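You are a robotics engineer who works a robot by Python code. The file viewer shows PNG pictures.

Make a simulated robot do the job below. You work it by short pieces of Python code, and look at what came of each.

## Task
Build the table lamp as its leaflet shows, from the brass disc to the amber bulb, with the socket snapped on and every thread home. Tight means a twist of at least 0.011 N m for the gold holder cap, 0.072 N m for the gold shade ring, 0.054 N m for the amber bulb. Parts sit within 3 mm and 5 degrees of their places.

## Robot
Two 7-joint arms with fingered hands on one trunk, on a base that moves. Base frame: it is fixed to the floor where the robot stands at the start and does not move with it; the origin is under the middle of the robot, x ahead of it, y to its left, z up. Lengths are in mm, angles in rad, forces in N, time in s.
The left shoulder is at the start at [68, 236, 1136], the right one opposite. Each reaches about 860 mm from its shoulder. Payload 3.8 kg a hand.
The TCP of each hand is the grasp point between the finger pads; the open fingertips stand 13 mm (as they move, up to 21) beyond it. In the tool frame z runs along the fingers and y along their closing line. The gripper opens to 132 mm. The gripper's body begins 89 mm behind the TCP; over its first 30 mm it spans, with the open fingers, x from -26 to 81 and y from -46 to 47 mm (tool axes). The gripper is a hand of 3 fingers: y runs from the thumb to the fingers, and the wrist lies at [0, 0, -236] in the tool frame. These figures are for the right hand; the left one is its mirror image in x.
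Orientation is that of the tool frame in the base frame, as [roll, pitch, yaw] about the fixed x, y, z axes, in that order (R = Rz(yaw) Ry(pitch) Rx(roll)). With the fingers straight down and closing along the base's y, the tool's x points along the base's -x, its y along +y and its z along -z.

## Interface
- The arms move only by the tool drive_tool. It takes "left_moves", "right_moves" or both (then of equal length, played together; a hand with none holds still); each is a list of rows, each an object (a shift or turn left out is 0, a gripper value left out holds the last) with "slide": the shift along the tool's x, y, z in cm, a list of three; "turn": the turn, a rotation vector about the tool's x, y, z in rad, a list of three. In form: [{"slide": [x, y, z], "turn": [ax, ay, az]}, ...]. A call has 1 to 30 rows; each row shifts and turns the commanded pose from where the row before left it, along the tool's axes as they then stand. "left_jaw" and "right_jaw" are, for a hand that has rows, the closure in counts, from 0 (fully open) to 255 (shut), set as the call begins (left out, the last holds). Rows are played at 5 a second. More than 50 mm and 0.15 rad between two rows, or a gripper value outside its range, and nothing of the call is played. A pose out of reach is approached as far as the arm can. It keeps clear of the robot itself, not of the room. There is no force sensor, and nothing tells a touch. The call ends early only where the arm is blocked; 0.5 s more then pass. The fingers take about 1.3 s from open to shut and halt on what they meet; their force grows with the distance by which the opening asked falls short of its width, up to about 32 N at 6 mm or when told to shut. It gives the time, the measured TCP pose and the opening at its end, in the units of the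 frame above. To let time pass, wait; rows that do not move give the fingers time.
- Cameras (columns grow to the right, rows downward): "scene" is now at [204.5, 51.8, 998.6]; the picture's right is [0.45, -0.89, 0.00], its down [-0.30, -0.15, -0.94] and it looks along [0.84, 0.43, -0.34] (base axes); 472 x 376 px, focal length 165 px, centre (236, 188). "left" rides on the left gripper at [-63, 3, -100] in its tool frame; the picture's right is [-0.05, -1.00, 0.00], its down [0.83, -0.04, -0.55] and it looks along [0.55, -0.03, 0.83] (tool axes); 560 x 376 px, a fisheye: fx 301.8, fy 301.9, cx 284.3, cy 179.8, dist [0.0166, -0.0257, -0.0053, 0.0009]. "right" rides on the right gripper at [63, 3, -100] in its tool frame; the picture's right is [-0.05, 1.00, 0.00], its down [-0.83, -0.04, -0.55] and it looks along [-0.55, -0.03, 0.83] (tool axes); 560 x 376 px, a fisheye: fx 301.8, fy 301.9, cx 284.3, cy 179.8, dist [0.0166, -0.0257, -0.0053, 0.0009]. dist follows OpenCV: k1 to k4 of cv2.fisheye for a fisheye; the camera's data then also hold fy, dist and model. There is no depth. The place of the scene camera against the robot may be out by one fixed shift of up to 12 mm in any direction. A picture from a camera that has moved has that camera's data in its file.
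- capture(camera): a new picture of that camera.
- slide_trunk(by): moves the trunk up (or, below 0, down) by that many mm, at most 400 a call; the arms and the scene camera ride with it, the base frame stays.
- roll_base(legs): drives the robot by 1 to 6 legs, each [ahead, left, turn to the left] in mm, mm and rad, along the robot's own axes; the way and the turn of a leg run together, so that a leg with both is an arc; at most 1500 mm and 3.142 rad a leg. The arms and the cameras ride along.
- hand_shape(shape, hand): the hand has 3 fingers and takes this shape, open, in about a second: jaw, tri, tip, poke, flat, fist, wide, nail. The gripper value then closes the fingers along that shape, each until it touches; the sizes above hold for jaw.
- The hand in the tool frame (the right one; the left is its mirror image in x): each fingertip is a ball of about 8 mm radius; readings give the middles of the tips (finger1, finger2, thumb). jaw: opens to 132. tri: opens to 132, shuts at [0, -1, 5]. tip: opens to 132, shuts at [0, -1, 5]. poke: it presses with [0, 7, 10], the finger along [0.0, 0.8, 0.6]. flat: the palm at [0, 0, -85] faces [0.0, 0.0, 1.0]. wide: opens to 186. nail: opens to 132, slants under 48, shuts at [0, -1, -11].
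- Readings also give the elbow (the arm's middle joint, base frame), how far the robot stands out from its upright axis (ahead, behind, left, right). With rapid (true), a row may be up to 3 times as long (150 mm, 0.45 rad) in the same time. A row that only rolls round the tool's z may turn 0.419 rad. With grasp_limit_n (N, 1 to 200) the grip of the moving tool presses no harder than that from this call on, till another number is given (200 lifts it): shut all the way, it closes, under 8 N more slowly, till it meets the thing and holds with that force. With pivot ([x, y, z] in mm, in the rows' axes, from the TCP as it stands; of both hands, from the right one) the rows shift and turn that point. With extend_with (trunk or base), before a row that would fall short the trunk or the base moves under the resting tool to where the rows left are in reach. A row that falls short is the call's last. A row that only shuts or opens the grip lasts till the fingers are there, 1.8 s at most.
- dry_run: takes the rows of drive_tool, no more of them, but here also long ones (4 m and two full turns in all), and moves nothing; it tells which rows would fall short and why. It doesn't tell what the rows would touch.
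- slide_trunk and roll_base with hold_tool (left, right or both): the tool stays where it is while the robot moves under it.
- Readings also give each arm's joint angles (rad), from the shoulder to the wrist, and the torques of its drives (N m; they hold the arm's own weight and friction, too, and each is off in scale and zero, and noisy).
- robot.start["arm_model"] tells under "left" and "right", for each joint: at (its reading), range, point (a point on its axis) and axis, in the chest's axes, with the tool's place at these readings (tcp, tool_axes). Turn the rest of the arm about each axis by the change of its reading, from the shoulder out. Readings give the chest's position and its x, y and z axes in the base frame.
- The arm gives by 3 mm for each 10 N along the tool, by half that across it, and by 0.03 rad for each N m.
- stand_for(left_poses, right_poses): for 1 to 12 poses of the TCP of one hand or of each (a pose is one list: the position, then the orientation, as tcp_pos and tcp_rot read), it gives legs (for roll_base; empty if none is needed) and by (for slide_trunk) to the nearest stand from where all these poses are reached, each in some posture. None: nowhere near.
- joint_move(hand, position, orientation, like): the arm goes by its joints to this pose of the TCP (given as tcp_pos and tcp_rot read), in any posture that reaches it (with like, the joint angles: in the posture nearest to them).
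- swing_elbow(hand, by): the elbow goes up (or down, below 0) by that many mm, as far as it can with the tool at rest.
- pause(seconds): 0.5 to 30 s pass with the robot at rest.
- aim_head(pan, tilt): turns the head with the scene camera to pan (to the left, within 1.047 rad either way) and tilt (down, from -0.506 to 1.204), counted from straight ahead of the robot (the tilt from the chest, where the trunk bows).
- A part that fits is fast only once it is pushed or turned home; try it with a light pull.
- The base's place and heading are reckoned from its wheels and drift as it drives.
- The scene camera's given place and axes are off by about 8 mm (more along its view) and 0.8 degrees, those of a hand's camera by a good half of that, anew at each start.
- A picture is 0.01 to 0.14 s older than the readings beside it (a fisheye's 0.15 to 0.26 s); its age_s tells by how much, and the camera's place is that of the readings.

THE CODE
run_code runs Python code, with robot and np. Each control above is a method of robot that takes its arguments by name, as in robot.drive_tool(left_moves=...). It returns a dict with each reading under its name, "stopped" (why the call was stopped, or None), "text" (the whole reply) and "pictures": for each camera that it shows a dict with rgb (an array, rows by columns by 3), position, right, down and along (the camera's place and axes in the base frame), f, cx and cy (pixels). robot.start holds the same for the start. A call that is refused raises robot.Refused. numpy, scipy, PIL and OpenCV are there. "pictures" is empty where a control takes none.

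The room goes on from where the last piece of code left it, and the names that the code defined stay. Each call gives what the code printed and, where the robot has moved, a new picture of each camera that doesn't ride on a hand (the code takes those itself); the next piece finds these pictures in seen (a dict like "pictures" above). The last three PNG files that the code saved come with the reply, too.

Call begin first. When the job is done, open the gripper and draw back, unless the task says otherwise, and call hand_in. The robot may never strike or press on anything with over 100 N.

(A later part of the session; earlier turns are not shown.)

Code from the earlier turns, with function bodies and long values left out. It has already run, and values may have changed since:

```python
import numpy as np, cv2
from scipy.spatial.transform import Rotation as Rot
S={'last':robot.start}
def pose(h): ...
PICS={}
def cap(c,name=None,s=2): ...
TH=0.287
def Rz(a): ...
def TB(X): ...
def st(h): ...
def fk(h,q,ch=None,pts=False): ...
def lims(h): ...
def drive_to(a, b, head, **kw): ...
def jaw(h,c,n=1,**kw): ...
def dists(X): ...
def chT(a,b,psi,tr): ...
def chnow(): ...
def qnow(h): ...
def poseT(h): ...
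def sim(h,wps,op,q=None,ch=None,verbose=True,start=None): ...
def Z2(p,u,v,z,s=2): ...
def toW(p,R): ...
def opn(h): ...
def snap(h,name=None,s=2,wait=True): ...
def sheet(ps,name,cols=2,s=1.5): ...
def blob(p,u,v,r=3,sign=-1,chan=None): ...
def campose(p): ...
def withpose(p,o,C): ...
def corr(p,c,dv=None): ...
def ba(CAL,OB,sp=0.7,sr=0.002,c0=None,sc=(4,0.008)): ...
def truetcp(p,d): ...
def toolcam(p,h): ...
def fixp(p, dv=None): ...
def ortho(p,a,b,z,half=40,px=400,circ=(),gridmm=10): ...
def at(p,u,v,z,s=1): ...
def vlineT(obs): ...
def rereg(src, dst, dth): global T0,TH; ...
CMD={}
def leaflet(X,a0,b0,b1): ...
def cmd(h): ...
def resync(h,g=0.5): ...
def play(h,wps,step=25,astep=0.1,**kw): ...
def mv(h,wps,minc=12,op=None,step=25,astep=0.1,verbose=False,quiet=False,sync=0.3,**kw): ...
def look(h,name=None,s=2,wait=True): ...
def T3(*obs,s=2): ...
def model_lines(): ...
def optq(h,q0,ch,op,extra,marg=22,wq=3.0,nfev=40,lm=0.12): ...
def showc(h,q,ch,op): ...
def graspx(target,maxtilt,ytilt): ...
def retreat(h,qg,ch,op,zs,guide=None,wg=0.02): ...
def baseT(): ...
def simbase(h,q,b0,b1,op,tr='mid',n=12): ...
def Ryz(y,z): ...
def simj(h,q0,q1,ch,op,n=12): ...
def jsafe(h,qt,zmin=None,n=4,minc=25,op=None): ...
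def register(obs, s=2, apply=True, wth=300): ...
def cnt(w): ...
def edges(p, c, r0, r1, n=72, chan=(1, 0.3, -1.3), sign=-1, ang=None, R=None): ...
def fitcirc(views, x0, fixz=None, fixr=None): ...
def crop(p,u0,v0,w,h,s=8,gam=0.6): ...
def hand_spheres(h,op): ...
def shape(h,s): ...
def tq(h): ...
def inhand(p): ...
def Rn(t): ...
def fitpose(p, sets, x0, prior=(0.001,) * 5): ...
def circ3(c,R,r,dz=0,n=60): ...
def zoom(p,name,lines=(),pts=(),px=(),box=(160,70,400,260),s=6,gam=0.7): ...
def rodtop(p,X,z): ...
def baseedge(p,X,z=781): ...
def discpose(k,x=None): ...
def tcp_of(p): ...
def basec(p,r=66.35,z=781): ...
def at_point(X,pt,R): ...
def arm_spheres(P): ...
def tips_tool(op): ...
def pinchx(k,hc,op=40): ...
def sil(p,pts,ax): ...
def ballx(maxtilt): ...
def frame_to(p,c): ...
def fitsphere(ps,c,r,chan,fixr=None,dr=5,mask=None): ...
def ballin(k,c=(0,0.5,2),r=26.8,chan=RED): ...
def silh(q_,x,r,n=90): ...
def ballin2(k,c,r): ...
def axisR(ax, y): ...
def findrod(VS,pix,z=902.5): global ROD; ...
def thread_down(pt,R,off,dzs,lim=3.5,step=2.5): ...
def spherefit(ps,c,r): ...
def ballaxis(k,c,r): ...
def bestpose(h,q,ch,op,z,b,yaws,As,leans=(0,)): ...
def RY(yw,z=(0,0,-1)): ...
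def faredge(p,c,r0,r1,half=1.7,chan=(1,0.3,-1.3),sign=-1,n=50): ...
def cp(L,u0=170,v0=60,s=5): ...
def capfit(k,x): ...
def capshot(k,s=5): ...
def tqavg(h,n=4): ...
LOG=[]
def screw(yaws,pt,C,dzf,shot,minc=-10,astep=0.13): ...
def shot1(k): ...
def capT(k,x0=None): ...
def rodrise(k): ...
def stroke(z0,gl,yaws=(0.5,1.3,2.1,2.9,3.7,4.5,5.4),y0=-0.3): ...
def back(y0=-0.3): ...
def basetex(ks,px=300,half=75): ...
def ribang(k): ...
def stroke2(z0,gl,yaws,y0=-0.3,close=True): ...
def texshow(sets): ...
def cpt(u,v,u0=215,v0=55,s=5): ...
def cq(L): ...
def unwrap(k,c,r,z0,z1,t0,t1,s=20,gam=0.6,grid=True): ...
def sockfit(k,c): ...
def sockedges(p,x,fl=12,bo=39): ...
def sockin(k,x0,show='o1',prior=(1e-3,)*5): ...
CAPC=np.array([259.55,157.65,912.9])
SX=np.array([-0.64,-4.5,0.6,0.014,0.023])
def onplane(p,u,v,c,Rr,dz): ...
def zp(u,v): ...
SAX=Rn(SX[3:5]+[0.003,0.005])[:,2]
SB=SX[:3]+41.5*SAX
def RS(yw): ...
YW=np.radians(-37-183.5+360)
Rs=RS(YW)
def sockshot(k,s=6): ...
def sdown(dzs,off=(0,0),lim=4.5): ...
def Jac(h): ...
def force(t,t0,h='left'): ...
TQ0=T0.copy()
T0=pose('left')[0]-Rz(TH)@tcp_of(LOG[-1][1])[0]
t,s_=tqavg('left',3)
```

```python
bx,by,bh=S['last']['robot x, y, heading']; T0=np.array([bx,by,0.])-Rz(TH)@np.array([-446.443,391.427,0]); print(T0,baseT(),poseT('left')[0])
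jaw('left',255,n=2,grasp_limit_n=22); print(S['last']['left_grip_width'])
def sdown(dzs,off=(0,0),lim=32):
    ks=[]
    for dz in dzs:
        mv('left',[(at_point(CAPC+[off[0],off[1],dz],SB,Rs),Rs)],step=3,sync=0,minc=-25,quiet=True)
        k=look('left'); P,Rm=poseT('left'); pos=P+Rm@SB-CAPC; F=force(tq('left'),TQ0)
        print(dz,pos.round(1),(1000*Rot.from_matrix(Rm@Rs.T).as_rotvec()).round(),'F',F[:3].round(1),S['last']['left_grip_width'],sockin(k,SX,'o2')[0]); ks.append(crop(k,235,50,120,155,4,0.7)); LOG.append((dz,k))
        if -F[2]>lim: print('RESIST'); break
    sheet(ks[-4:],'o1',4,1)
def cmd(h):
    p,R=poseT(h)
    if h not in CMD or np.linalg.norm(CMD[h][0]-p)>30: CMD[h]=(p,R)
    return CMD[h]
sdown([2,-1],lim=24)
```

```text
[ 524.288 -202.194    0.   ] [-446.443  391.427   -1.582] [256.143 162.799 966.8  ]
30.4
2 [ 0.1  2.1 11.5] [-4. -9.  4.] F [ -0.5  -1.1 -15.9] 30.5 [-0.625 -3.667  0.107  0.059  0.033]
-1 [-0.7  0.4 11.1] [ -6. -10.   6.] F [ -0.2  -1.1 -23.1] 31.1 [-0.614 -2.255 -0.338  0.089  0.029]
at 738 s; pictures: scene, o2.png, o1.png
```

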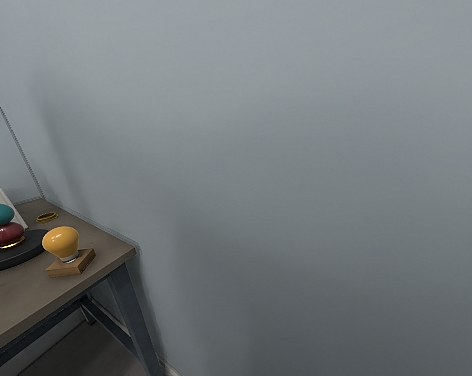

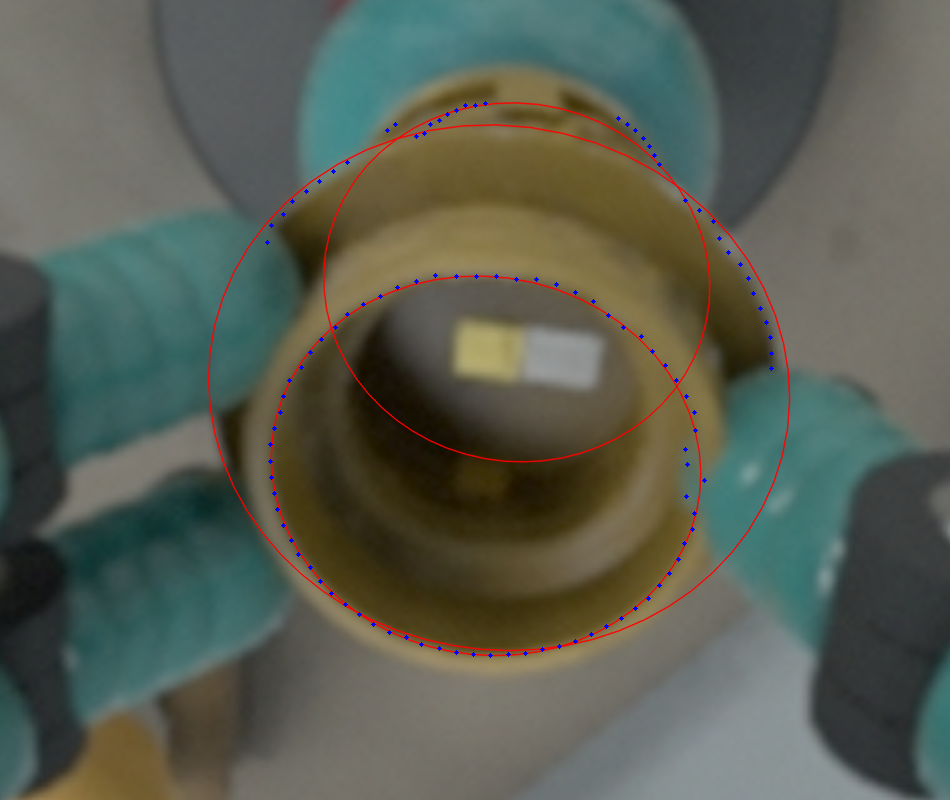

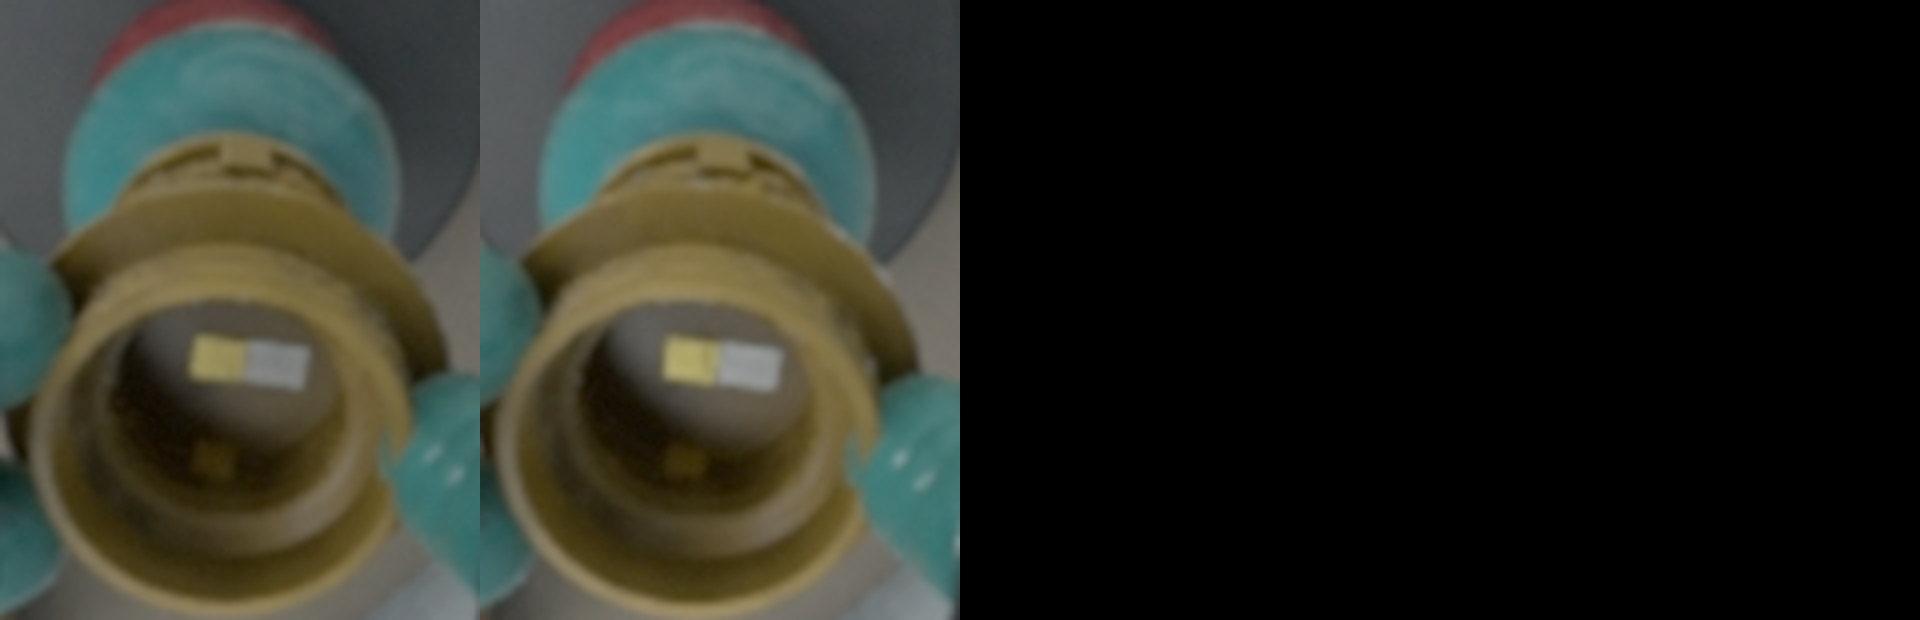

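```python
sdown([6,12,20],lim=40)
k=PICS['m2']
sheet([crop(PICS['r2'],220,95,60,85,11,0.55),crop(PICS['r3'],205,195,60,85,11,0.55),crop(PICS['r2'],375,85,60,85,11,0.55)],'o2',3,1)
```

```text
6 [ 1.  -0.6 11.1] [-3. -4.  5.] F [  0.3  -0.1 -10.2] 31.0 [-0.539 -2.24  -0.111  0.073  0.027]
12 [-0.3  0.1 12.3] [1. 1. 2.] F [ 0.  -0.3 -1.1] 30.5 [-0.481 -2.645  0.252  0.071  0.015]
20 [-0.1  0.5 20.6] [ 1. -0.  4.] F [ 0.1  0.1 -0.3] 30.5 [-0.275 -2.741  0.77   0.046  0.033]
at 742 s; pictures: scene, o1.png, o2.png
```

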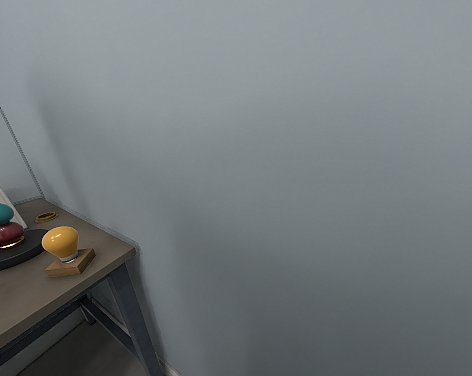

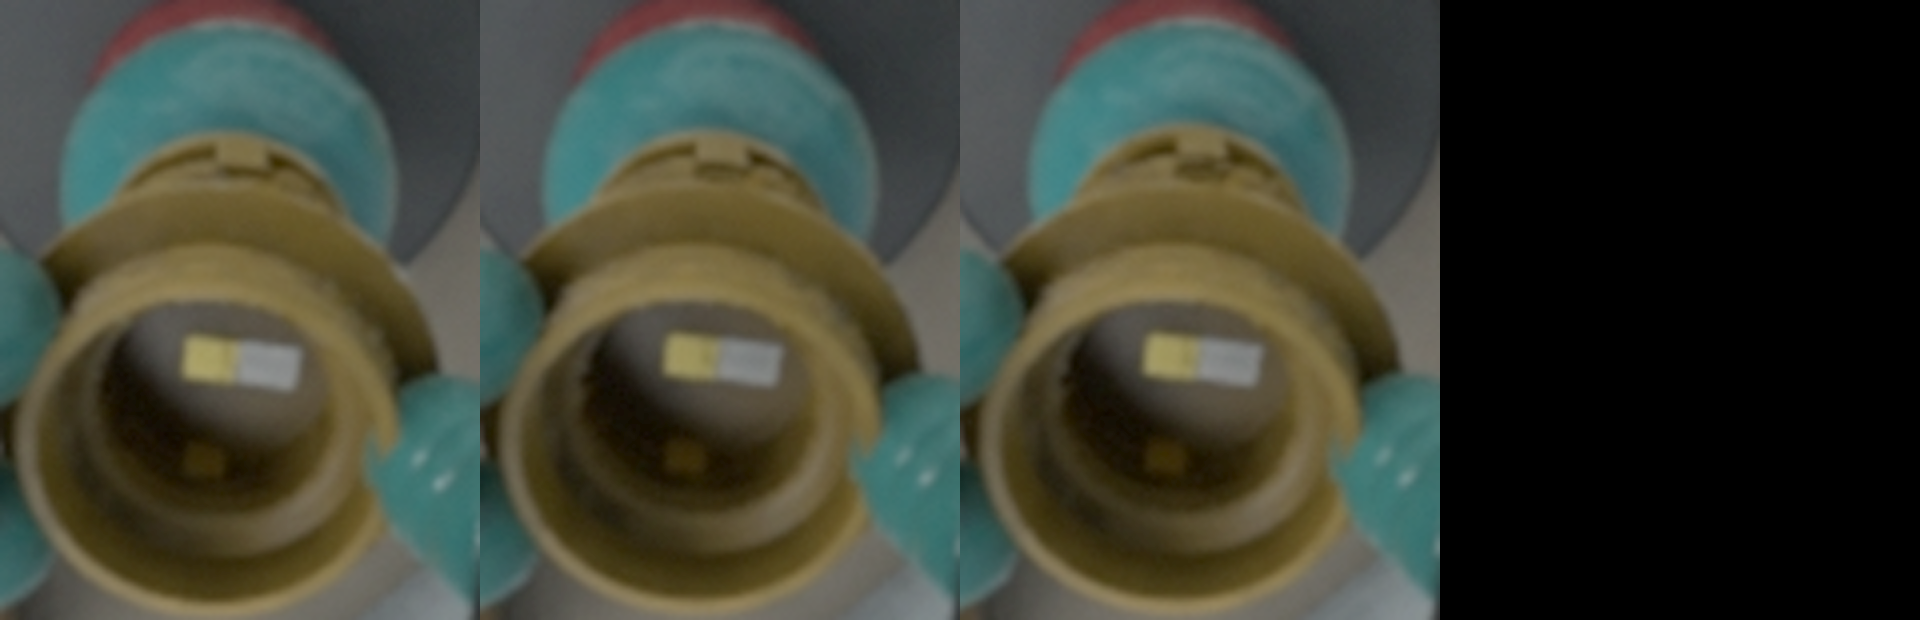

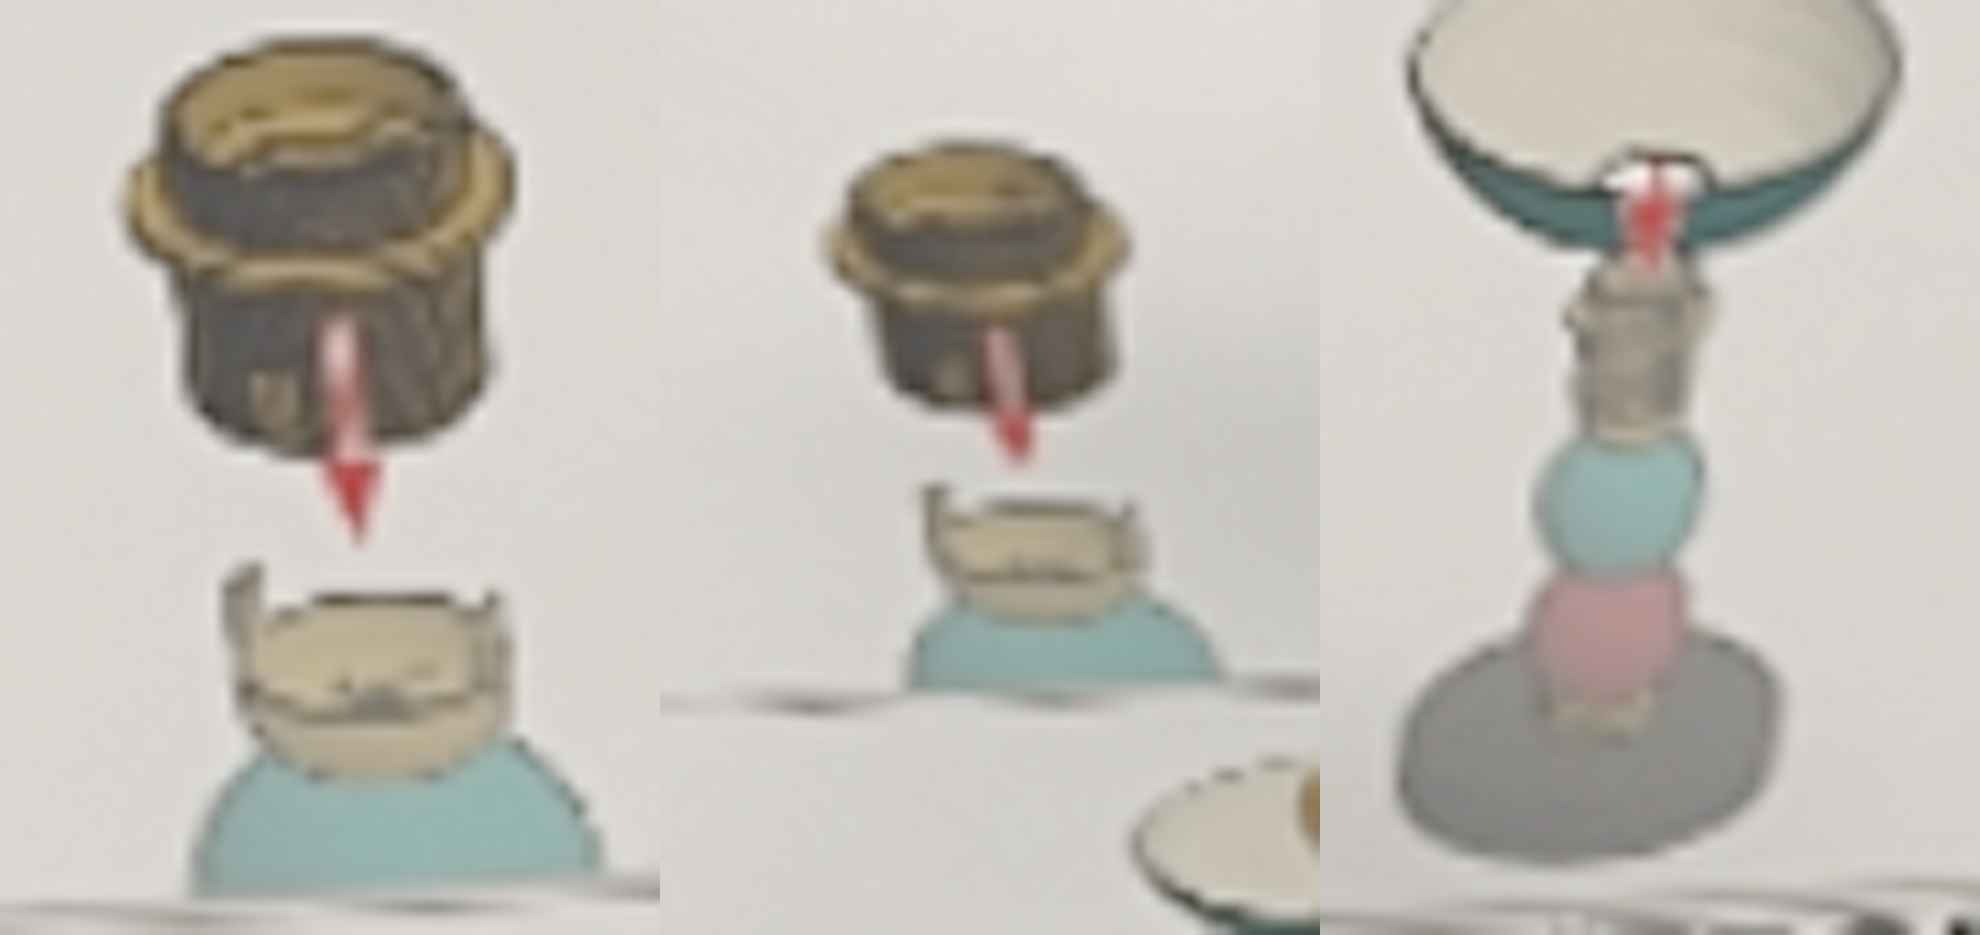

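```python
mv('left',[(at_point(CAPC+[0,0,60],SB,Rs),Rs),(at_point(CAPC+[-20,-30,110],SB,Rs),Rs)],sync=0.5)
k=look('left'); print(sockin(k,[-0.3,-2.7,0.7,0.05,0.03],'o2'))
st('right'); print(TB(S['last']['right_elbow']) if 'right_elbow' in S['last'] else list(S['last'].keys()))
```

```text
left at [ 234.6  129.4 1066.8] err [-1.6 -1.2  1.7] [-0. -0.  1.] w 30.4 q [ 0.96  2.1  -1.14  1.37 -1.11  1.49  0.29] dq 0.03 {'fin-wallR': 80, 'body-wallR': 85} 
(array([-0.409, -2.699,  0.483,  0.05 ,  0.02 ]), np.float64(0.14))
right tcp [-568.7 -189.8  456.9] tab [-1024.266   381.647   456.9  ] rpy [-3.092  0.409  1.553] w 131.7 q [-0.38   0.675 -0.363  0.829 -0.229  0.131 -0.37 ] elb [-876.  519.  949.] stop None t 744.0
[-875.893  519.351  949.4  ]
at 744 s; pictures: scene, o2.png
```

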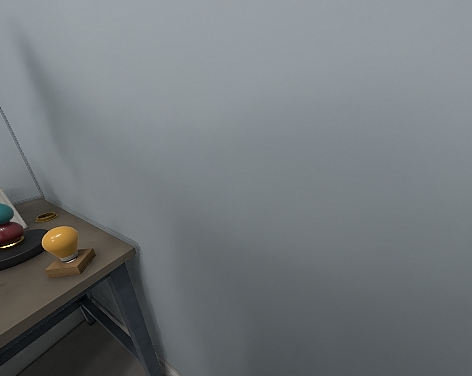

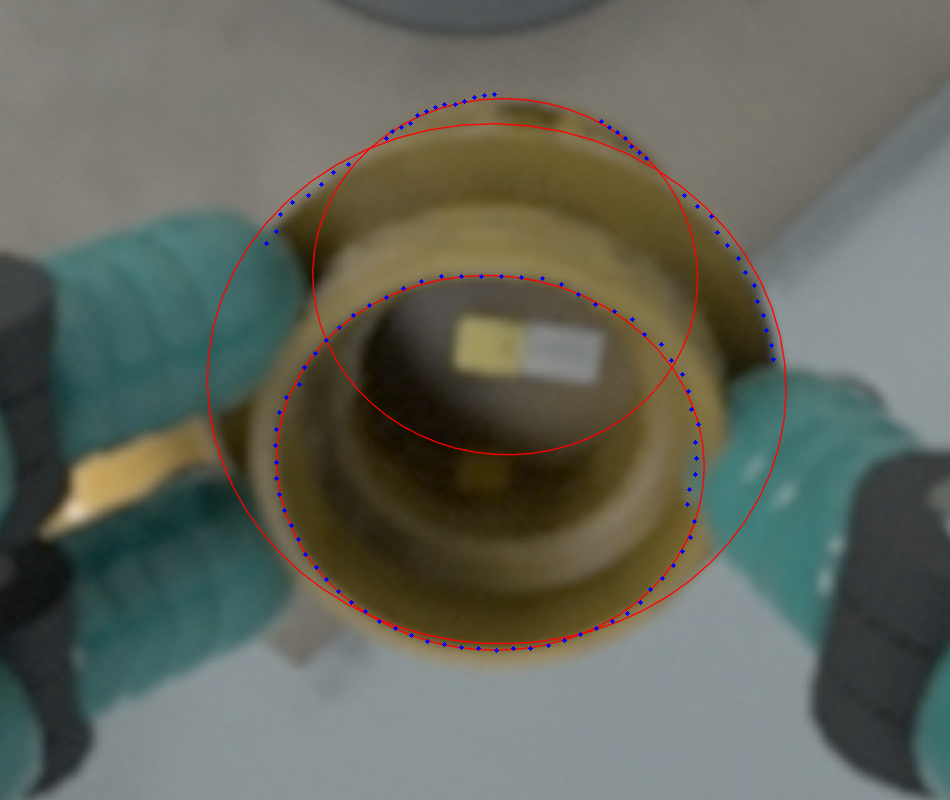

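```python
def setsock(x):
    global SX,SAX,SB
    SX=np.array(x,float); SAX=Rn(SX[3:5]+[0.003,0.005])[:,2]; SB=SX[:3]+42.4*SAX
setsock([-0.4,-2.7,0.5,0.05,0.02])
Rs=RS(YW-0.12)
mv('left',[(at_point(CAPC+[0,0,60],SB,Rs),Rs),(at_point(CAPC+[0,0,30],SB,Rs),Rs)],sync=0.4)
for dz in [22,16]: mv('left',[(at_point(CAPC+[0,0,dz],SB,Rs),Rs)],step=6,sync=0.3,minc=0)
TQ0=tqavg('left',3)[0]
def ssweep(yaws,dz,off=(0,0),stop=8.5):
    global Rs
    ks=[]
    for y in yaws:
        Rs=RS(y); mv('left',[(at_point(CAPC+[off[0],off[1],dz],SB,Rs),Rs)],step=3,astep=0.05,sync=0,minc=-25,quiet=True)
        k=look('left'); P,Rm=poseT('left'); pos=P+Rm@SB-CAPC; F=force(tq('left'),TQ0)
        print(round(y-YW,2),pos.round(1),'F',F[:3].round(1),F[5].round(2),S['last']['left_grip_width']); ks.append(crop(k,235,50,120,110,4,0.7)); LOG.append((y,k))
        if pos[2]<stop: print('DROP'); break
    sheet(ks[-12:],'o1',4,1)
ssweep(YW+np.array([-0.12,-0.06,0,0.06,0.12,0.2]),8.5,stop=9)
```

```text
left at [258.7 160.5 986.1] err [1.4 1.3 0.2] [-6. -2. -4.] w 30.4 q [ 0.94  2.08 -1.4   1.36 -1.01  1.27  0.28] dq 0.06 {'tip-capl': 48, 'fin-capl': 57} 
left at [255.4 161.6 977.7] err [-1.9  2.4 -0.2] [ 3. -0. -5.] w 30.4 q [ 0.93  2.06 -1.41  1.36 -1.01  1.26  0.28] dq 0.01 {'tip-capl': 40, 'fin-capl': 49} 
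left at [257.1 159.7 973.2] err [-0.2  0.5  1.3] [4. 1. 6.] w 30.4 q [ 0.93  2.05 -1.41  1.35 -1.    1.24  0.28] dq 0.01 {'tip-capl': 33, 'fin-capl': 43} 
-0.12 [ 0.8 -1.3 11. ] F [-0.6 -1.1 -4.2] -0.0 29.8
-0.06 [ 1.2 -1.7 11. ] F [ 0.3 -0.5 -4.4] -0.11 29.8
0.0 [ 0.3 -0.6 10.4] F [ 0.6 -0.1 -5.5] 0.01 29.8
0.06 [ 0.2 -1.1 10.4] F [ 0.6 -0.1 -3.9] -0.01 30.2
0.12 [ 0.5 -2.   9.1] F [ 0.7 -0.8 -5.2] -0.06 30.2
0.2 [ 0.6 -2.2  9.1] F [ 0.6 -1.  -6.4] -0.06 29.8
at 757 s; pictures: scene, o1.png
```

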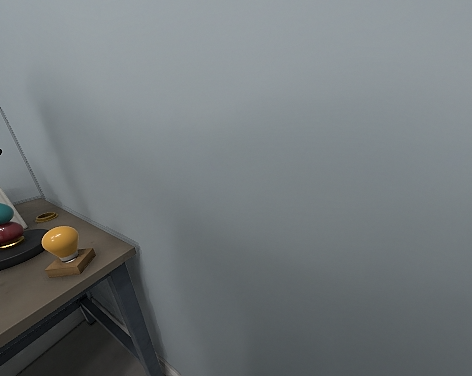

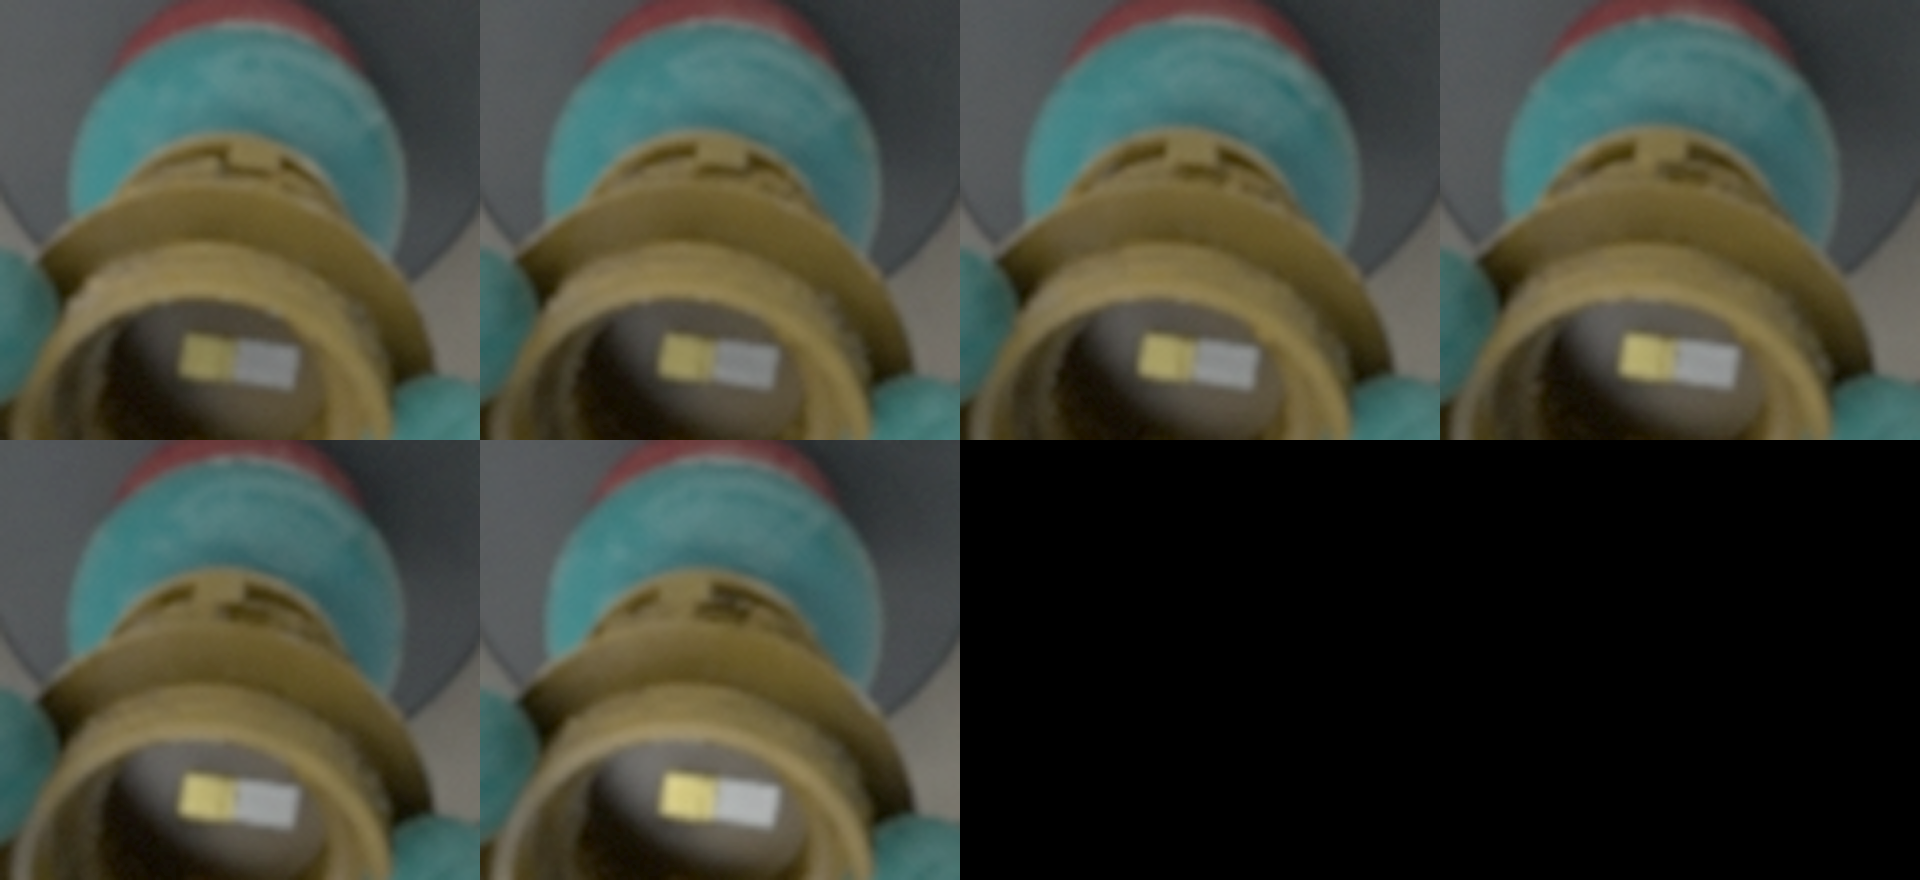

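```python
mv('left',[(at_point(CAPC+[0,0,18],SB,Rs),Rs)],step=6,sync=0.3,minc=-10)
Rs=RS(YW+1.57-0.14)
mv('left',[(at_point(CAPC+[0,0,18],SB,Rs),Rs)],step=6,sync=0.3,minc=-10)
mv('left',[(at_point(CAPC+[0,0,14],SB,Rs),Rs)],step=6,sync=0.3,minc=-10)
TQ0=tqavg('left',3)[0]
ssweep(YW+1.57+np.array([-0.14,-0.09,-0.04,0,0.05,0.1,0.16]),7.5,stop=8.2)
```

```text
left at [257.7 161.1 972.8] err [-0.1  1.3 -1.1] [-1.  4. -5.] w 29.4 q [ 0.92  2.06 -1.41  1.36 -1.02  1.23 -0.03] dq 0.01 {'tip-capl': 35, 'fin-capl': 45} 
left at [260.4 159.9 973.6] err [-0.6 -0.  -0.3] [-3. -1. -3.] w 29.3 q [ 1.02  2.11 -1.49  1.45 -1.09  1.16 -1.2 ] dq 0.05 {'tip-capl': 36, 'fin-capl': 45} 
left at [261.2 159.8 968.1] err [ 0.2 -0.1 -1.8] [-2.  1.  1.] w 29.3 q [ 1.02  2.1  -1.5   1.45 -1.09  1.15 -1.2 ] dq 0.01 {'tip-capl': 31, 'fin-capl': 40} 
1.43 [ 0.9 -0.7 10.4] F [-0.6 -0.4 -5. ] 0.02 29.3
1.48 [ 0.6 -0.8 10.4] F [-0.4  0.7 -4.8] 0.04 29.3
1.53 [ 0.4 -0.5 10.4] F [ 0.2  0.3 -4.4] 0.01 29.3
1.57 [-0.  -0.2 10.4] F [ 0.9 -1.2 -4.9] -0.12 29.3
1.62 [ 0.3  0.1 10.7] F [ 1.7 -0.7 -7.4] -0.08 29.2
1.67 [-0.2  0.4 10.7] F [ 1.7 -1.7 -6.8] -0.09 29.3
1.73 [-0.5  0.3 10.3] F [ 3.9 -2.5 -4.5] -0.09 29.0
at 770 s; pictures: scene, o1.png
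```

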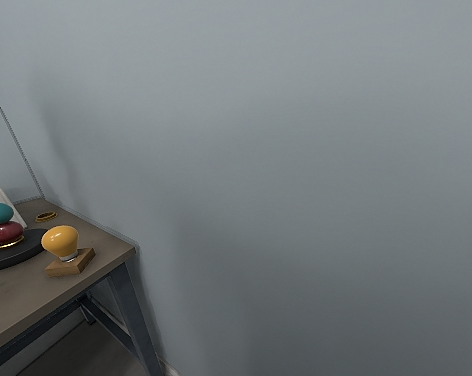

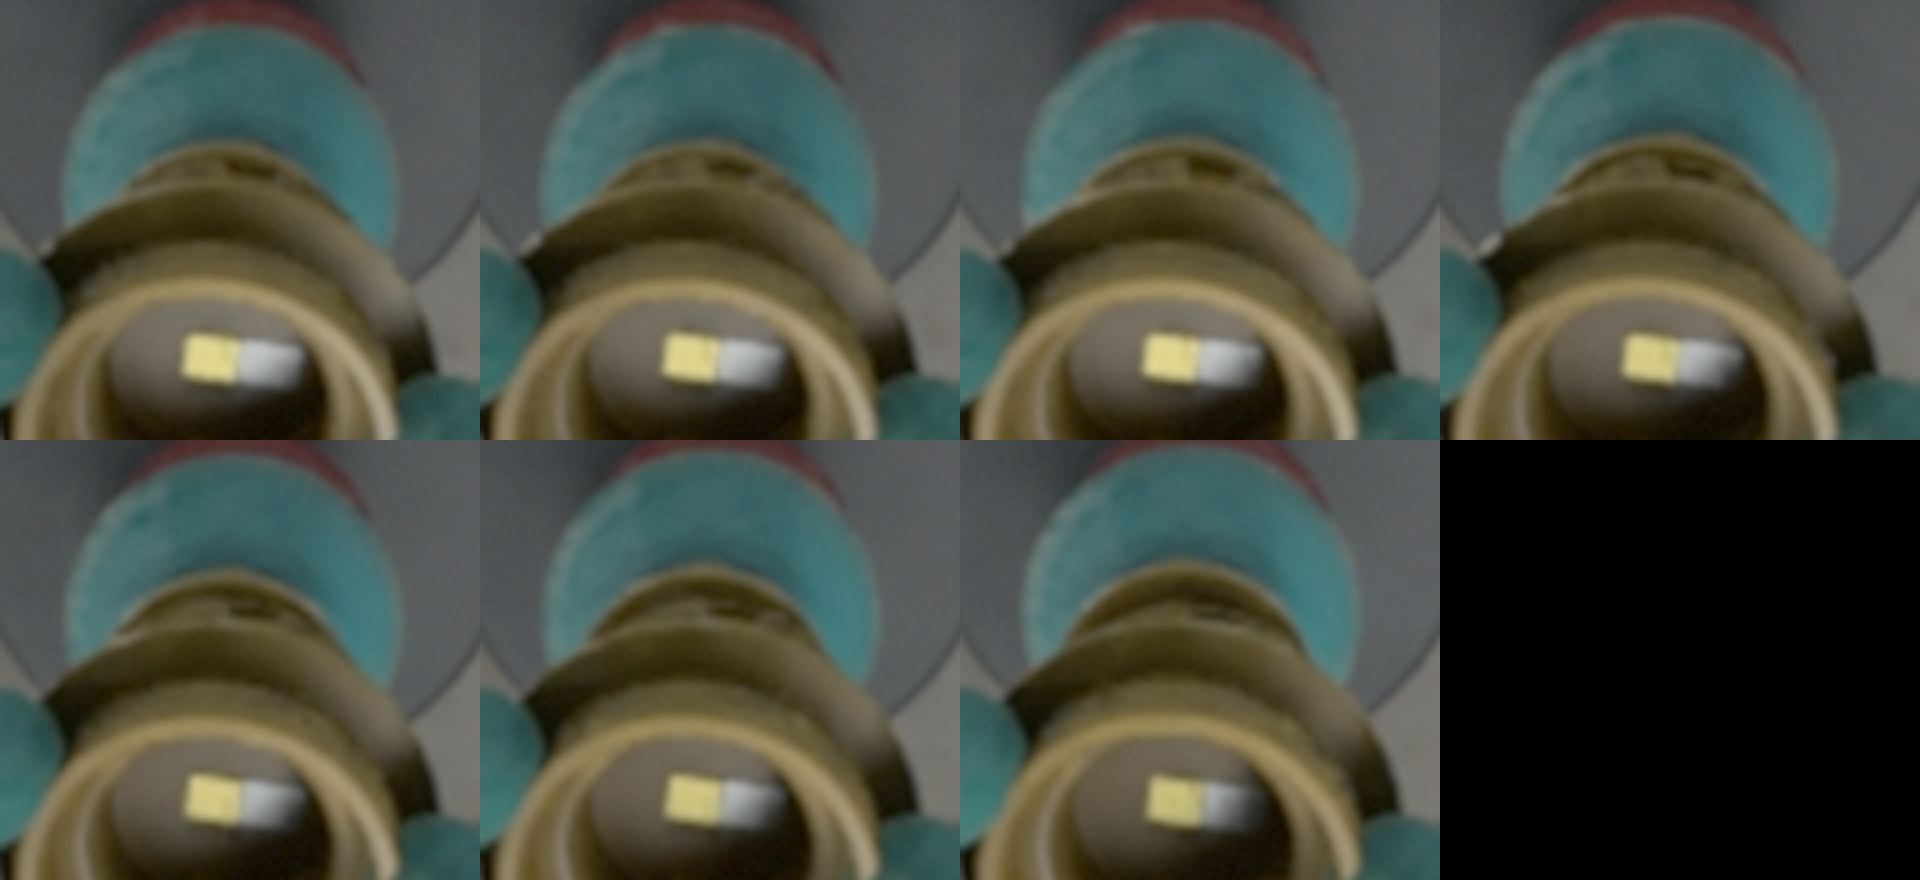

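```python
mv('left',[(at_point(CAPC+[0,0,20],SB,Rs),Rs)],step=6,sync=0.3,minc=-10)
mv('left',[(at_point(CAPC+[0,0,70],SB,Rs),Rs),(np.array([262,165,1100.]),RY(2.4))],astep=0.14,sync=0.5)
k=look('left'); print(sockin(k,SX,'o2'))
# look for a right-arm pose that sees the socket with the left arm as it is, after the base has backed out
print(lims('right')); print(qnow('left'),qnow('right'))
P=fk('right',qnow('right'),chnow(),pts=True)[2]; print(np.round(P)); P=fk('left',qnow('left'),chnow(),pts=True)[2]; print(np.round(P))
```

```text
left at [262.7 158.4 976.7] err [ 1.1 -1.   0.8] [ 2. -3.  2.] w 29.0 q [ 1.02  2.12 -1.49  1.46 -1.09  1.15 -1.5 ] dq 0.01 {'tip-capl': 37, 'fin-capl': 47} 
left at [ 262.6  163.6 1101.2] err [ 0.6 -1.4  1.2] [ 4.  1. -2.] w 29.3 q [ 0.92  2.17 -1.13  1.26 -1.03  1.53  0.16] dq 0.04 {'fin-wallR': 114, 'body-wallR': 120} 
(array([-0.791, -3.202,  0.606,  0.059,  0.054]), np.float64(0.1))
(array([-1.152, -0.401, -2.566,  0.035, -2.862, -2.007, -3.002]), array([2.967, 2.566, 2.566, 2.513, 2.862, 2.007, 3.002]))
[ 0.918  2.171 -1.133  1.264 -1.028  1.525  0.164] [-0.38   0.675 -0.363  0.827 -0.229  0.131 -0.37 ]
[[-621.  395. 1183.]
 [-690.  403. 1186.]
 [-747.  445. 1120.]
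 [-877.  520.  949.]
 [-921.  519.  859.]
 [-978.  465.  673.]
 [-989.  445.  623.]]
[[-273.  389. 1183.]
 [-207.  371. 1189.]
 [-124.  387. 1235.]
 [  80.  398. 1337.]
 [ 153.  331. 1348.]
 [ 263.  161. 1338.]
 [ 263.  161. 1283.]]
at 776 s; pictures: scene, o2.png
```

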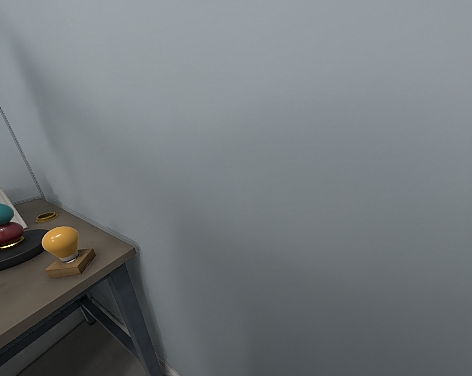

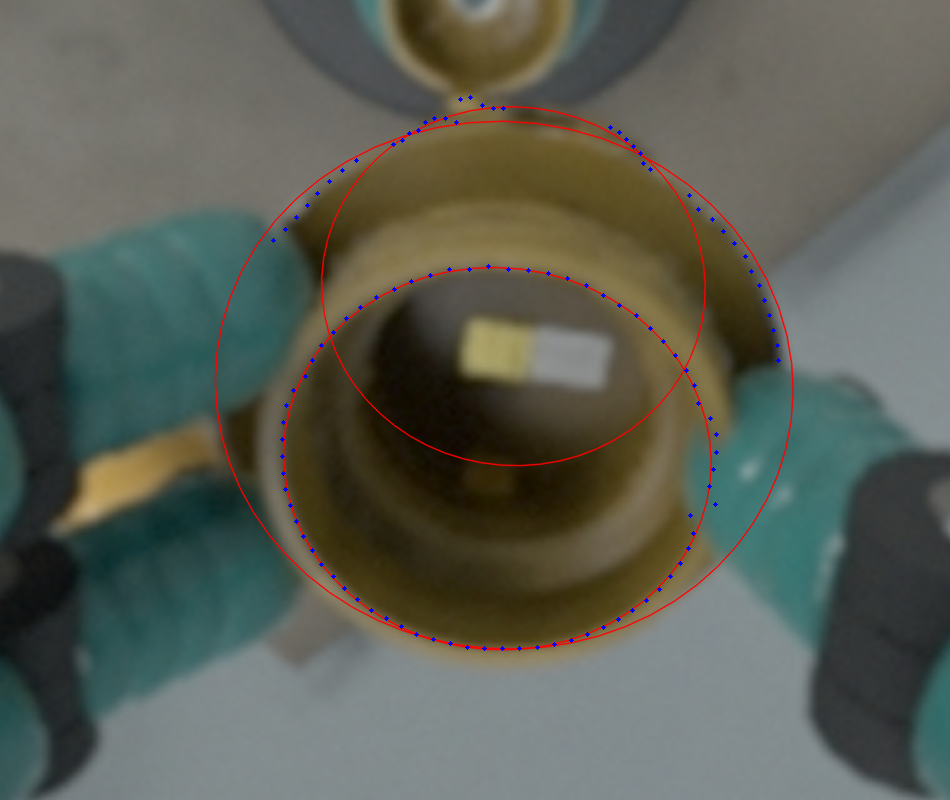

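```python
jaw('left',255,n=1,grasp_limit_n=14)
chI=chT(-447,770,-1.582,'top')
qL0=qnow('left').copy()
PL=np.array([-130,190,1260.]); RL=Ryz([-0.3,0.95,0],[-0.62,0.0,-0.78])
p0=fk('left',qL0,chI)[0]; print(p0)
ok,w,qL=sim('left',[(np.array([262,500,1230.]),RY(2.4)),(np.array([120,300,1260.]),RY(2.6)),(PL,RL)],30,ch=chI)
Xs=PL+RL@[0,-3,42]; ax=RL[:,2]
oc=np.array([63,3,-100.]); al=np.array([-0.55,-0.03,0.83])
HL=hand_spheres('left',30)[0]; HLw=np.c_[HL[:,:3]@RL.T+PL,HL[:,3]]; HLw=np.r_[HLw,[[*(Xs-ax*15),32]]]
HRs=hand_spheres('right',132)[0]
def exr(p,R):
    o=p+R@oc; d=Xs-o; n=np.linalg.norm(d); d=d/n
    Hw=HRs[:,:3]@R.T+p; dd=(np.linalg.norm(Hw[:,None]-HLw[None,:,:3],axis=2)-HRs[:,3:4]-HLw[None,:,3]).min()
    return np.r_[(n-175)*0.5,(d+ax)*60,(R@al-d)*120,max(0,50-dd)*3]
best=[]
for q0 in [[1.2,0.2,0.6,1.5,0,0,0],[1.0,0.0,0.9,1.3,1,0.5,0],[1.0,0.3,0.9,1.5,-1,-0.5,0],[1.2,0.3,0.9,1.5,0,0,1.5],[1.2,0.3,0.9,1.5,0,0,-1.5]]:
    q_=optq('right',np.array(q0,float),chI,132,exr,marg=40,wq=2.,nfev=60); p_,R_=fk('right',q_,chI); showc('right',q_,chI,132); print(exr(p_,R_).round(1)); best.append(q_)
```

```text
[ 263.939  544.296 1099.73 ]
 -> [ 262.  500. 1230.] err 0.0 q [-0.34  2.2   0.24  0.6  -1.    1.9  -0.  ] lim 0.11 elb [  56.  687. 1356.] {'tip-yard': 89, 'fin-yard': 94, 'tip-yard_rib': 172, 'fin-yard_rib': 176}
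 -> [ 120.  300. 1260.] err 67.1 q [-1.02  2.54  1.18  0.23 -1.2   1.99 -0.02] lim 0.02 elb [ -16.  568. 1342.] {'tip-yard': 186, 'fin-yard': 195, 'tip-yard_rib': 251, 'fin-yard_rib': 260}
 -> [-130.  190. 1260.] err 220.4 q [-1.14  2.54  1.16  0.23 -0.4   1.99  0.02] lim 0.01 elb [  -9.  560. 1320.] {'tip-yard': 173, 'fin-yard': 181, 'tip-yard_rib': 233, 'fin-yard_rib': 242}
[-189.   186.1 1180.6] q [ 1.21 -0.06 -0.48  0.92 -0.71  0.47 -0.6 ] z [ 0.88 -0.3   0.36] y [ 0.43  0.82 -0.38] elb [-592.  479. 1047.] wr [-398.  256. 1096.] {'tip-wallR': 117, 'fin-wallR': 120, 'cam-wallR': 173, 'body-wallR': 178}
[ 0.   0.  -0.1 -0.  -0.3 -0.  -0.4  0. ]
[-189.9  184.8 1181.3] q [ 1.05 -0.28 -0.3   0.99  2.64 -0.32  1.55] z [ 0.7  -0.5   0.51] y [ 0.7   0.37 -0.6 ] elb [-545.  528. 1006.] wr [-355.  304. 1062.] {'tip-wallR': 148, 'fin-wallR': 152, 'cam-wallR': 174, 'body-wallR': 209}
[ 0.   0.2 -0.  -0.2 -0.2  0.  -0.4  0. ]
[-190.1  184.8 1181.6] q [ 1.23 -0.05 -0.88  0.95 -2.01 -0.54  0.35] z [ 0.63 -0.54  0.56] y [ 0.74  0.21 -0.63] elb [-586.  482. 1046.] wr [-339.  312. 1050.] {'tip-wallR': 159, 'fin-wallR': 164, 'cam-wallR': 175, 'body-wallR': 216}
[-0.   0.1 -0.4 -0.1 -0.3 -0.1 -0.4  0. ]
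[-188.9  186.8 1180.6] q [ 1.27 -0.13 -0.24  0.76 -1.02  0.74 -0.28] z [ 0.93 -0.18  0.32] y [ 0.27  0.93 -0.25] elb [-571.  478. 1065.] wr [-408.  230. 1104.] {'tip-wallR': 110, 'fin-wallR': 112, 'body-wallR': 164, 'cam-wallR': 174}
[ 0.   0.1 -0.3 -0.1 -0.3 -0.1 -0.4  0. ]
[-189.7  184.8 1181.3] q [ 1.05 -0.27 -0.33  0.99 -0.4   0.32 -1.66] z [ 0.7  -0.5   0.51] y [ 0.71  0.37 -0.6 ] elb [-548.  526. 1008.] wr [-355.  304. 1061.] {'tip-wallR': 148, 'fin-wallR': 153, 'cam-wallR': 174, 'body-wallR': 209}
[-0.   0.  -0.  -0.  -0.3 -0.  -0.4  0. ]
at 776 s; pictures: scene
```

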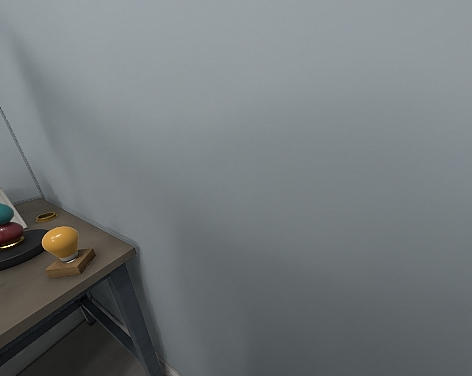

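```python
tz=np.array([-0.62,-0.2,-0.76]); tz/=np.linalg.norm(tz)
def exl(p,R): return np.r_[(p-[-40,290,1170])*np.array([0.15,0.1,0.2]),(R[:,2]-tz)*40]
qL=optq('left',qL0,chI,30,exl,marg=50,wq=6.,nfev=60,lm=0.2); showc('left',qL,chI,30); simj('left',qL0,qL,chI,30)
PL,RL=fk('left',qL,chI); Xs=PL+RL@[0,-3,42]; ax=RL[:,2]
HLw=np.c_[HL[:,:3]@RL.T+PL,HL[:,3]]; HLw=np.r_[HLw,[[*(Xs-ax*15),32]]]
best=[]
for q0 in [[1.2,0.0,-0.4,1.0,-0.5,0.4,-0.6],[1.0,-0.2,-0.3,1.0,-0.4,0.3,-1.6],[1.2,0.0,-0.4,1.0,0.5,0.4,-0.6]]:
    q_=optq('right',np.array(q0,float),chI,132,exr,marg=40,wq=4.,nfev=60); p_,R_=fk('right',q_,chI); showc('right',q_,chI,132); print(exr(p_,R_).round(1)); best.append(q_); simj('right',qnow('right'),q_,chI,132)
```

```text
[ -40.   297.3 1168.9] q [ 1.29  1.63 -0.89  1.3  -0.78  1.55  0.16] z [-0.62 -0.21 -0.76] y [-0.11  0.98 -0.19] elb [  87.  634. 1265.] wr [ 106.  348. 1348.] {'cam-yard': 187, 'upper-yard': 203, 'fore-yard': 211, 'fin-yard': 235}
joint way (np.float64(47.04812124529174), array([ 179.,  435., 1093.]), {'tip-yard': 47, 'fin-yard': 56, 'tip-yard_rib': 133}) end [ -40.  297. 1169.]
[ -99.2  273.1 1093.4] q [ 1.24 -0.28 -0.55  0.55 -0.49  0.75 -1.05] z [ 0.93 -0.1   0.35] y [ 0.28  0.83 -0.49] elb [-525.  509. 1051.] wr [-319.  297. 1010.] {'tip-wallR': 204, 'fin-wallR': 205, 'tip-yard': 222, 'tip-yard_rib': 227}
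[ 0.   0.9 -0.9 -0.5 -0.1 -0.3 -0.5  0. ]
joint way (np.float64(94.63419070184372), array([-308.,  164.,  858.]), {'tip-wallR': 95, 'fin-wallR': 100, 'body-wallR': 190}) end [ -99.  273. 1093.]
[ -99.3  272.4 1093.6] q [ 1.18 -0.28 -0.64  0.63 -0.22  0.66 -1.44] z [ 0.89 -0.2   0.42] y [ 0.43  0.69 -0.58] elb [-529.  518. 1035.] wr [-309.  319.  995.] {'tip-yard': 211, 'tip-wallR': 213, 'fin-wallR': 215, 'fin-yard': 216}
[ 0.   0.8 -0.7 -0.5 -0.2 -0.2 -0.4  0. ]
joint way (np.float64(106.06043539852149), array([-306.,  171.,  849.]), {'tip-wallR': 106, 'fin-wallR': 112, 'body-wallR': 204}) end [ -99.  272. 1094.]
[ -98.9  273.  1093.3] q [ 1.31 -0.22 -0.87  0.53 -0.    0.75 -1.22] z [ 0.93 -0.1   0.36] y [ 0.28  0.83 -0.49] elb [-533.  497. 1065.] wr [-318.  296. 1008.] {'tip-wallR': 204, 'fin-wallR': 205, 'tip-yard': 222, 'tip-yard_rib': 227}
[-0.   0.6 -0.8 -0.3 -0.2 -0.3 -0.4  0. ]
joint way (np.float64(97.24945251133575), array([-299.,  167.,  861.]), {'tip-wallR': 97, 'fin-wallR': 103, 'body-wallR': 191}) end [ -99.  273. 1093.]
at 776 s; pictures: none, as the robot has not moved
```

```python
drive_to(-447,770,-1.582); CMD.clear()
P,Rm=poseT('left'); mv('left',[(P+[0,0,60],Rm)])
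qLback=qnow('left').copy()
jsafe('left',qL,zmin=1160,n=3,minc=60)
print(sockin(look('left'),SX,'o2'))
qR=best[1]
try:
    jsafe('right',qR,n=4,minc=60)
except Exception as e: print('ERR',e)
kr=cap('right','ru0')
```

```text
base tab [-447.122  765.012] head -1.576 chest [-448.963  786.185 1186.   ] bow 0.108 out [280.0, 280.0, 782.0, 662.0] trunk [-484.0, -2.0] stop None
left at [ 264.1  544.2 1164.7] err [ 0.1 -0.7  4.6] [-11.   2.   0.] w 27.8 q [ 0.91  2.15 -0.92  1.12 -1.11  1.74  0.15] dq 0.02 {'tip-yard': 136, 'fin-yard': 143} 
joint way (np.float64(113.7220928561265), array([ 187.,  438., 1160.]), {'tip-yard': 114, 'fin-yard': 122, 'tip-yard_rib': 197}) end [ 187.  438. 1160.]
joint way (np.float64(111.59727804265218), array([ 171.,  422., 1158.]), {'tip-yard': 112, 'fin-yard': 120, 'tip-yard_rib': 188}) end [  82.  351. 1160.]
joint way (np.float64(145.79198455337163), array([  82.,  351., 1160.]), {'tip-yard': 146, 'fin-yard': 150, 'cam-yard': 182}) end [ -40.  295. 1171.]
left tcp [ 550.4  277.9 1172.7] tab [ 187.086  442.912 1172.7  ] rpy [-3.087 -0.269 -2.284] w 28.8 q [ 0.988  1.974 -0.752  1.121 -1.028  1.768  0.155] elb [  93.  728. 1308.] stop None t 782.5
left tcp [ 480.1  158.5 1168.8] tab [  80.519  354.358 1168.8  ] rpy [-3.015 -0.485 -2.538] w 28.3 q [ 1.173  1.794 -0.803  1.208 -0.929  1.689  0.194] elb [  96.  682. 1282.] stop None t 783.5
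left tcp [ 386.    65.4 1178.9] tab [ -39.541  298.608 1178.9  ] rpy [-2.881 -0.673 -2.845] w 28.9 q [ 1.271  1.649 -0.824  1.314 -0.787  1.559  0.182] elb [  86.  634. 1267.] stop None t 784.6
(array([ 0.236, -2.716,  2.008,  0.073,  0.021]), np.float64(0.16))
joint way (np.float64(450.0432018024227), array([-807.,  467.,  454.]), {'tip-wallR': 450, 'fin-wallR': 456, 'box-wallR': 504}) end [-807.  467.  454.]
joint way (np.float64(199.758319611435), array([-555.,  245.,  600.]), {'tip-wallR': 200, 'fin-wallR': 207, 'body-wallR': 303}) end [-555.  245.  600.]
joint way (np.float64(103.70614044587134), array([-305.,  169.,  842.]), {'tip-wallR': 104, 'fin-wallR': 110, 'body-wallR': 201}) end [-305.  169.  842.]
joint way (np.float64(103.70614044587134), array([-305.,  169.,  842.]), {'tip-wallR': 104, 'fin-wallR': 110, 'body-wallR': 201}) end [ -98.  269. 1086.]
right tcp [-389.6  -47.7  465.8] tab [-807.638  454.731  465.8  ] rpy [2.87  0.763 1.751] w 131.7 q [ 0.002  0.442 -0.41   0.819 -0.276  0.246 -0.597] elb [-820.  770.  889.] stop None t 787.3
right tcp [ -77.8 -168.9  620.1] tab [-555.272  235.14   620.1  ] rpy [2.689 1.233 1.99 ] w 131.7 q [ 0.386  0.199 -0.471  0.785 -0.29   0.37  -0.866] elb [-733.  648.  884.] stop None t 788.7
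right tcp [ 182.4 -148.5  863.1] tab [-303.528  166.256  863.1  ] rpy [-0.931  1.351 -1.288] w 131.7 q [ 0.771 -0.044 -0.532  0.735 -0.312  0.499 -1.124] elb [-630.  551.  939.] stop None t 790.2
right tcp [ 338.2   21.6 1105.3] tab [ -99.346  273.574 1105.3  ] rpy [-0.956  0.751 -0.985] w 131.7 q [ 1.164 -0.278 -0.62   0.679 -0.281  0.635 -1.415] elb [-529.  513. 1034.] stop None t 791.6
at 792 s; pictures: scene, o2.png, ru0.png
```

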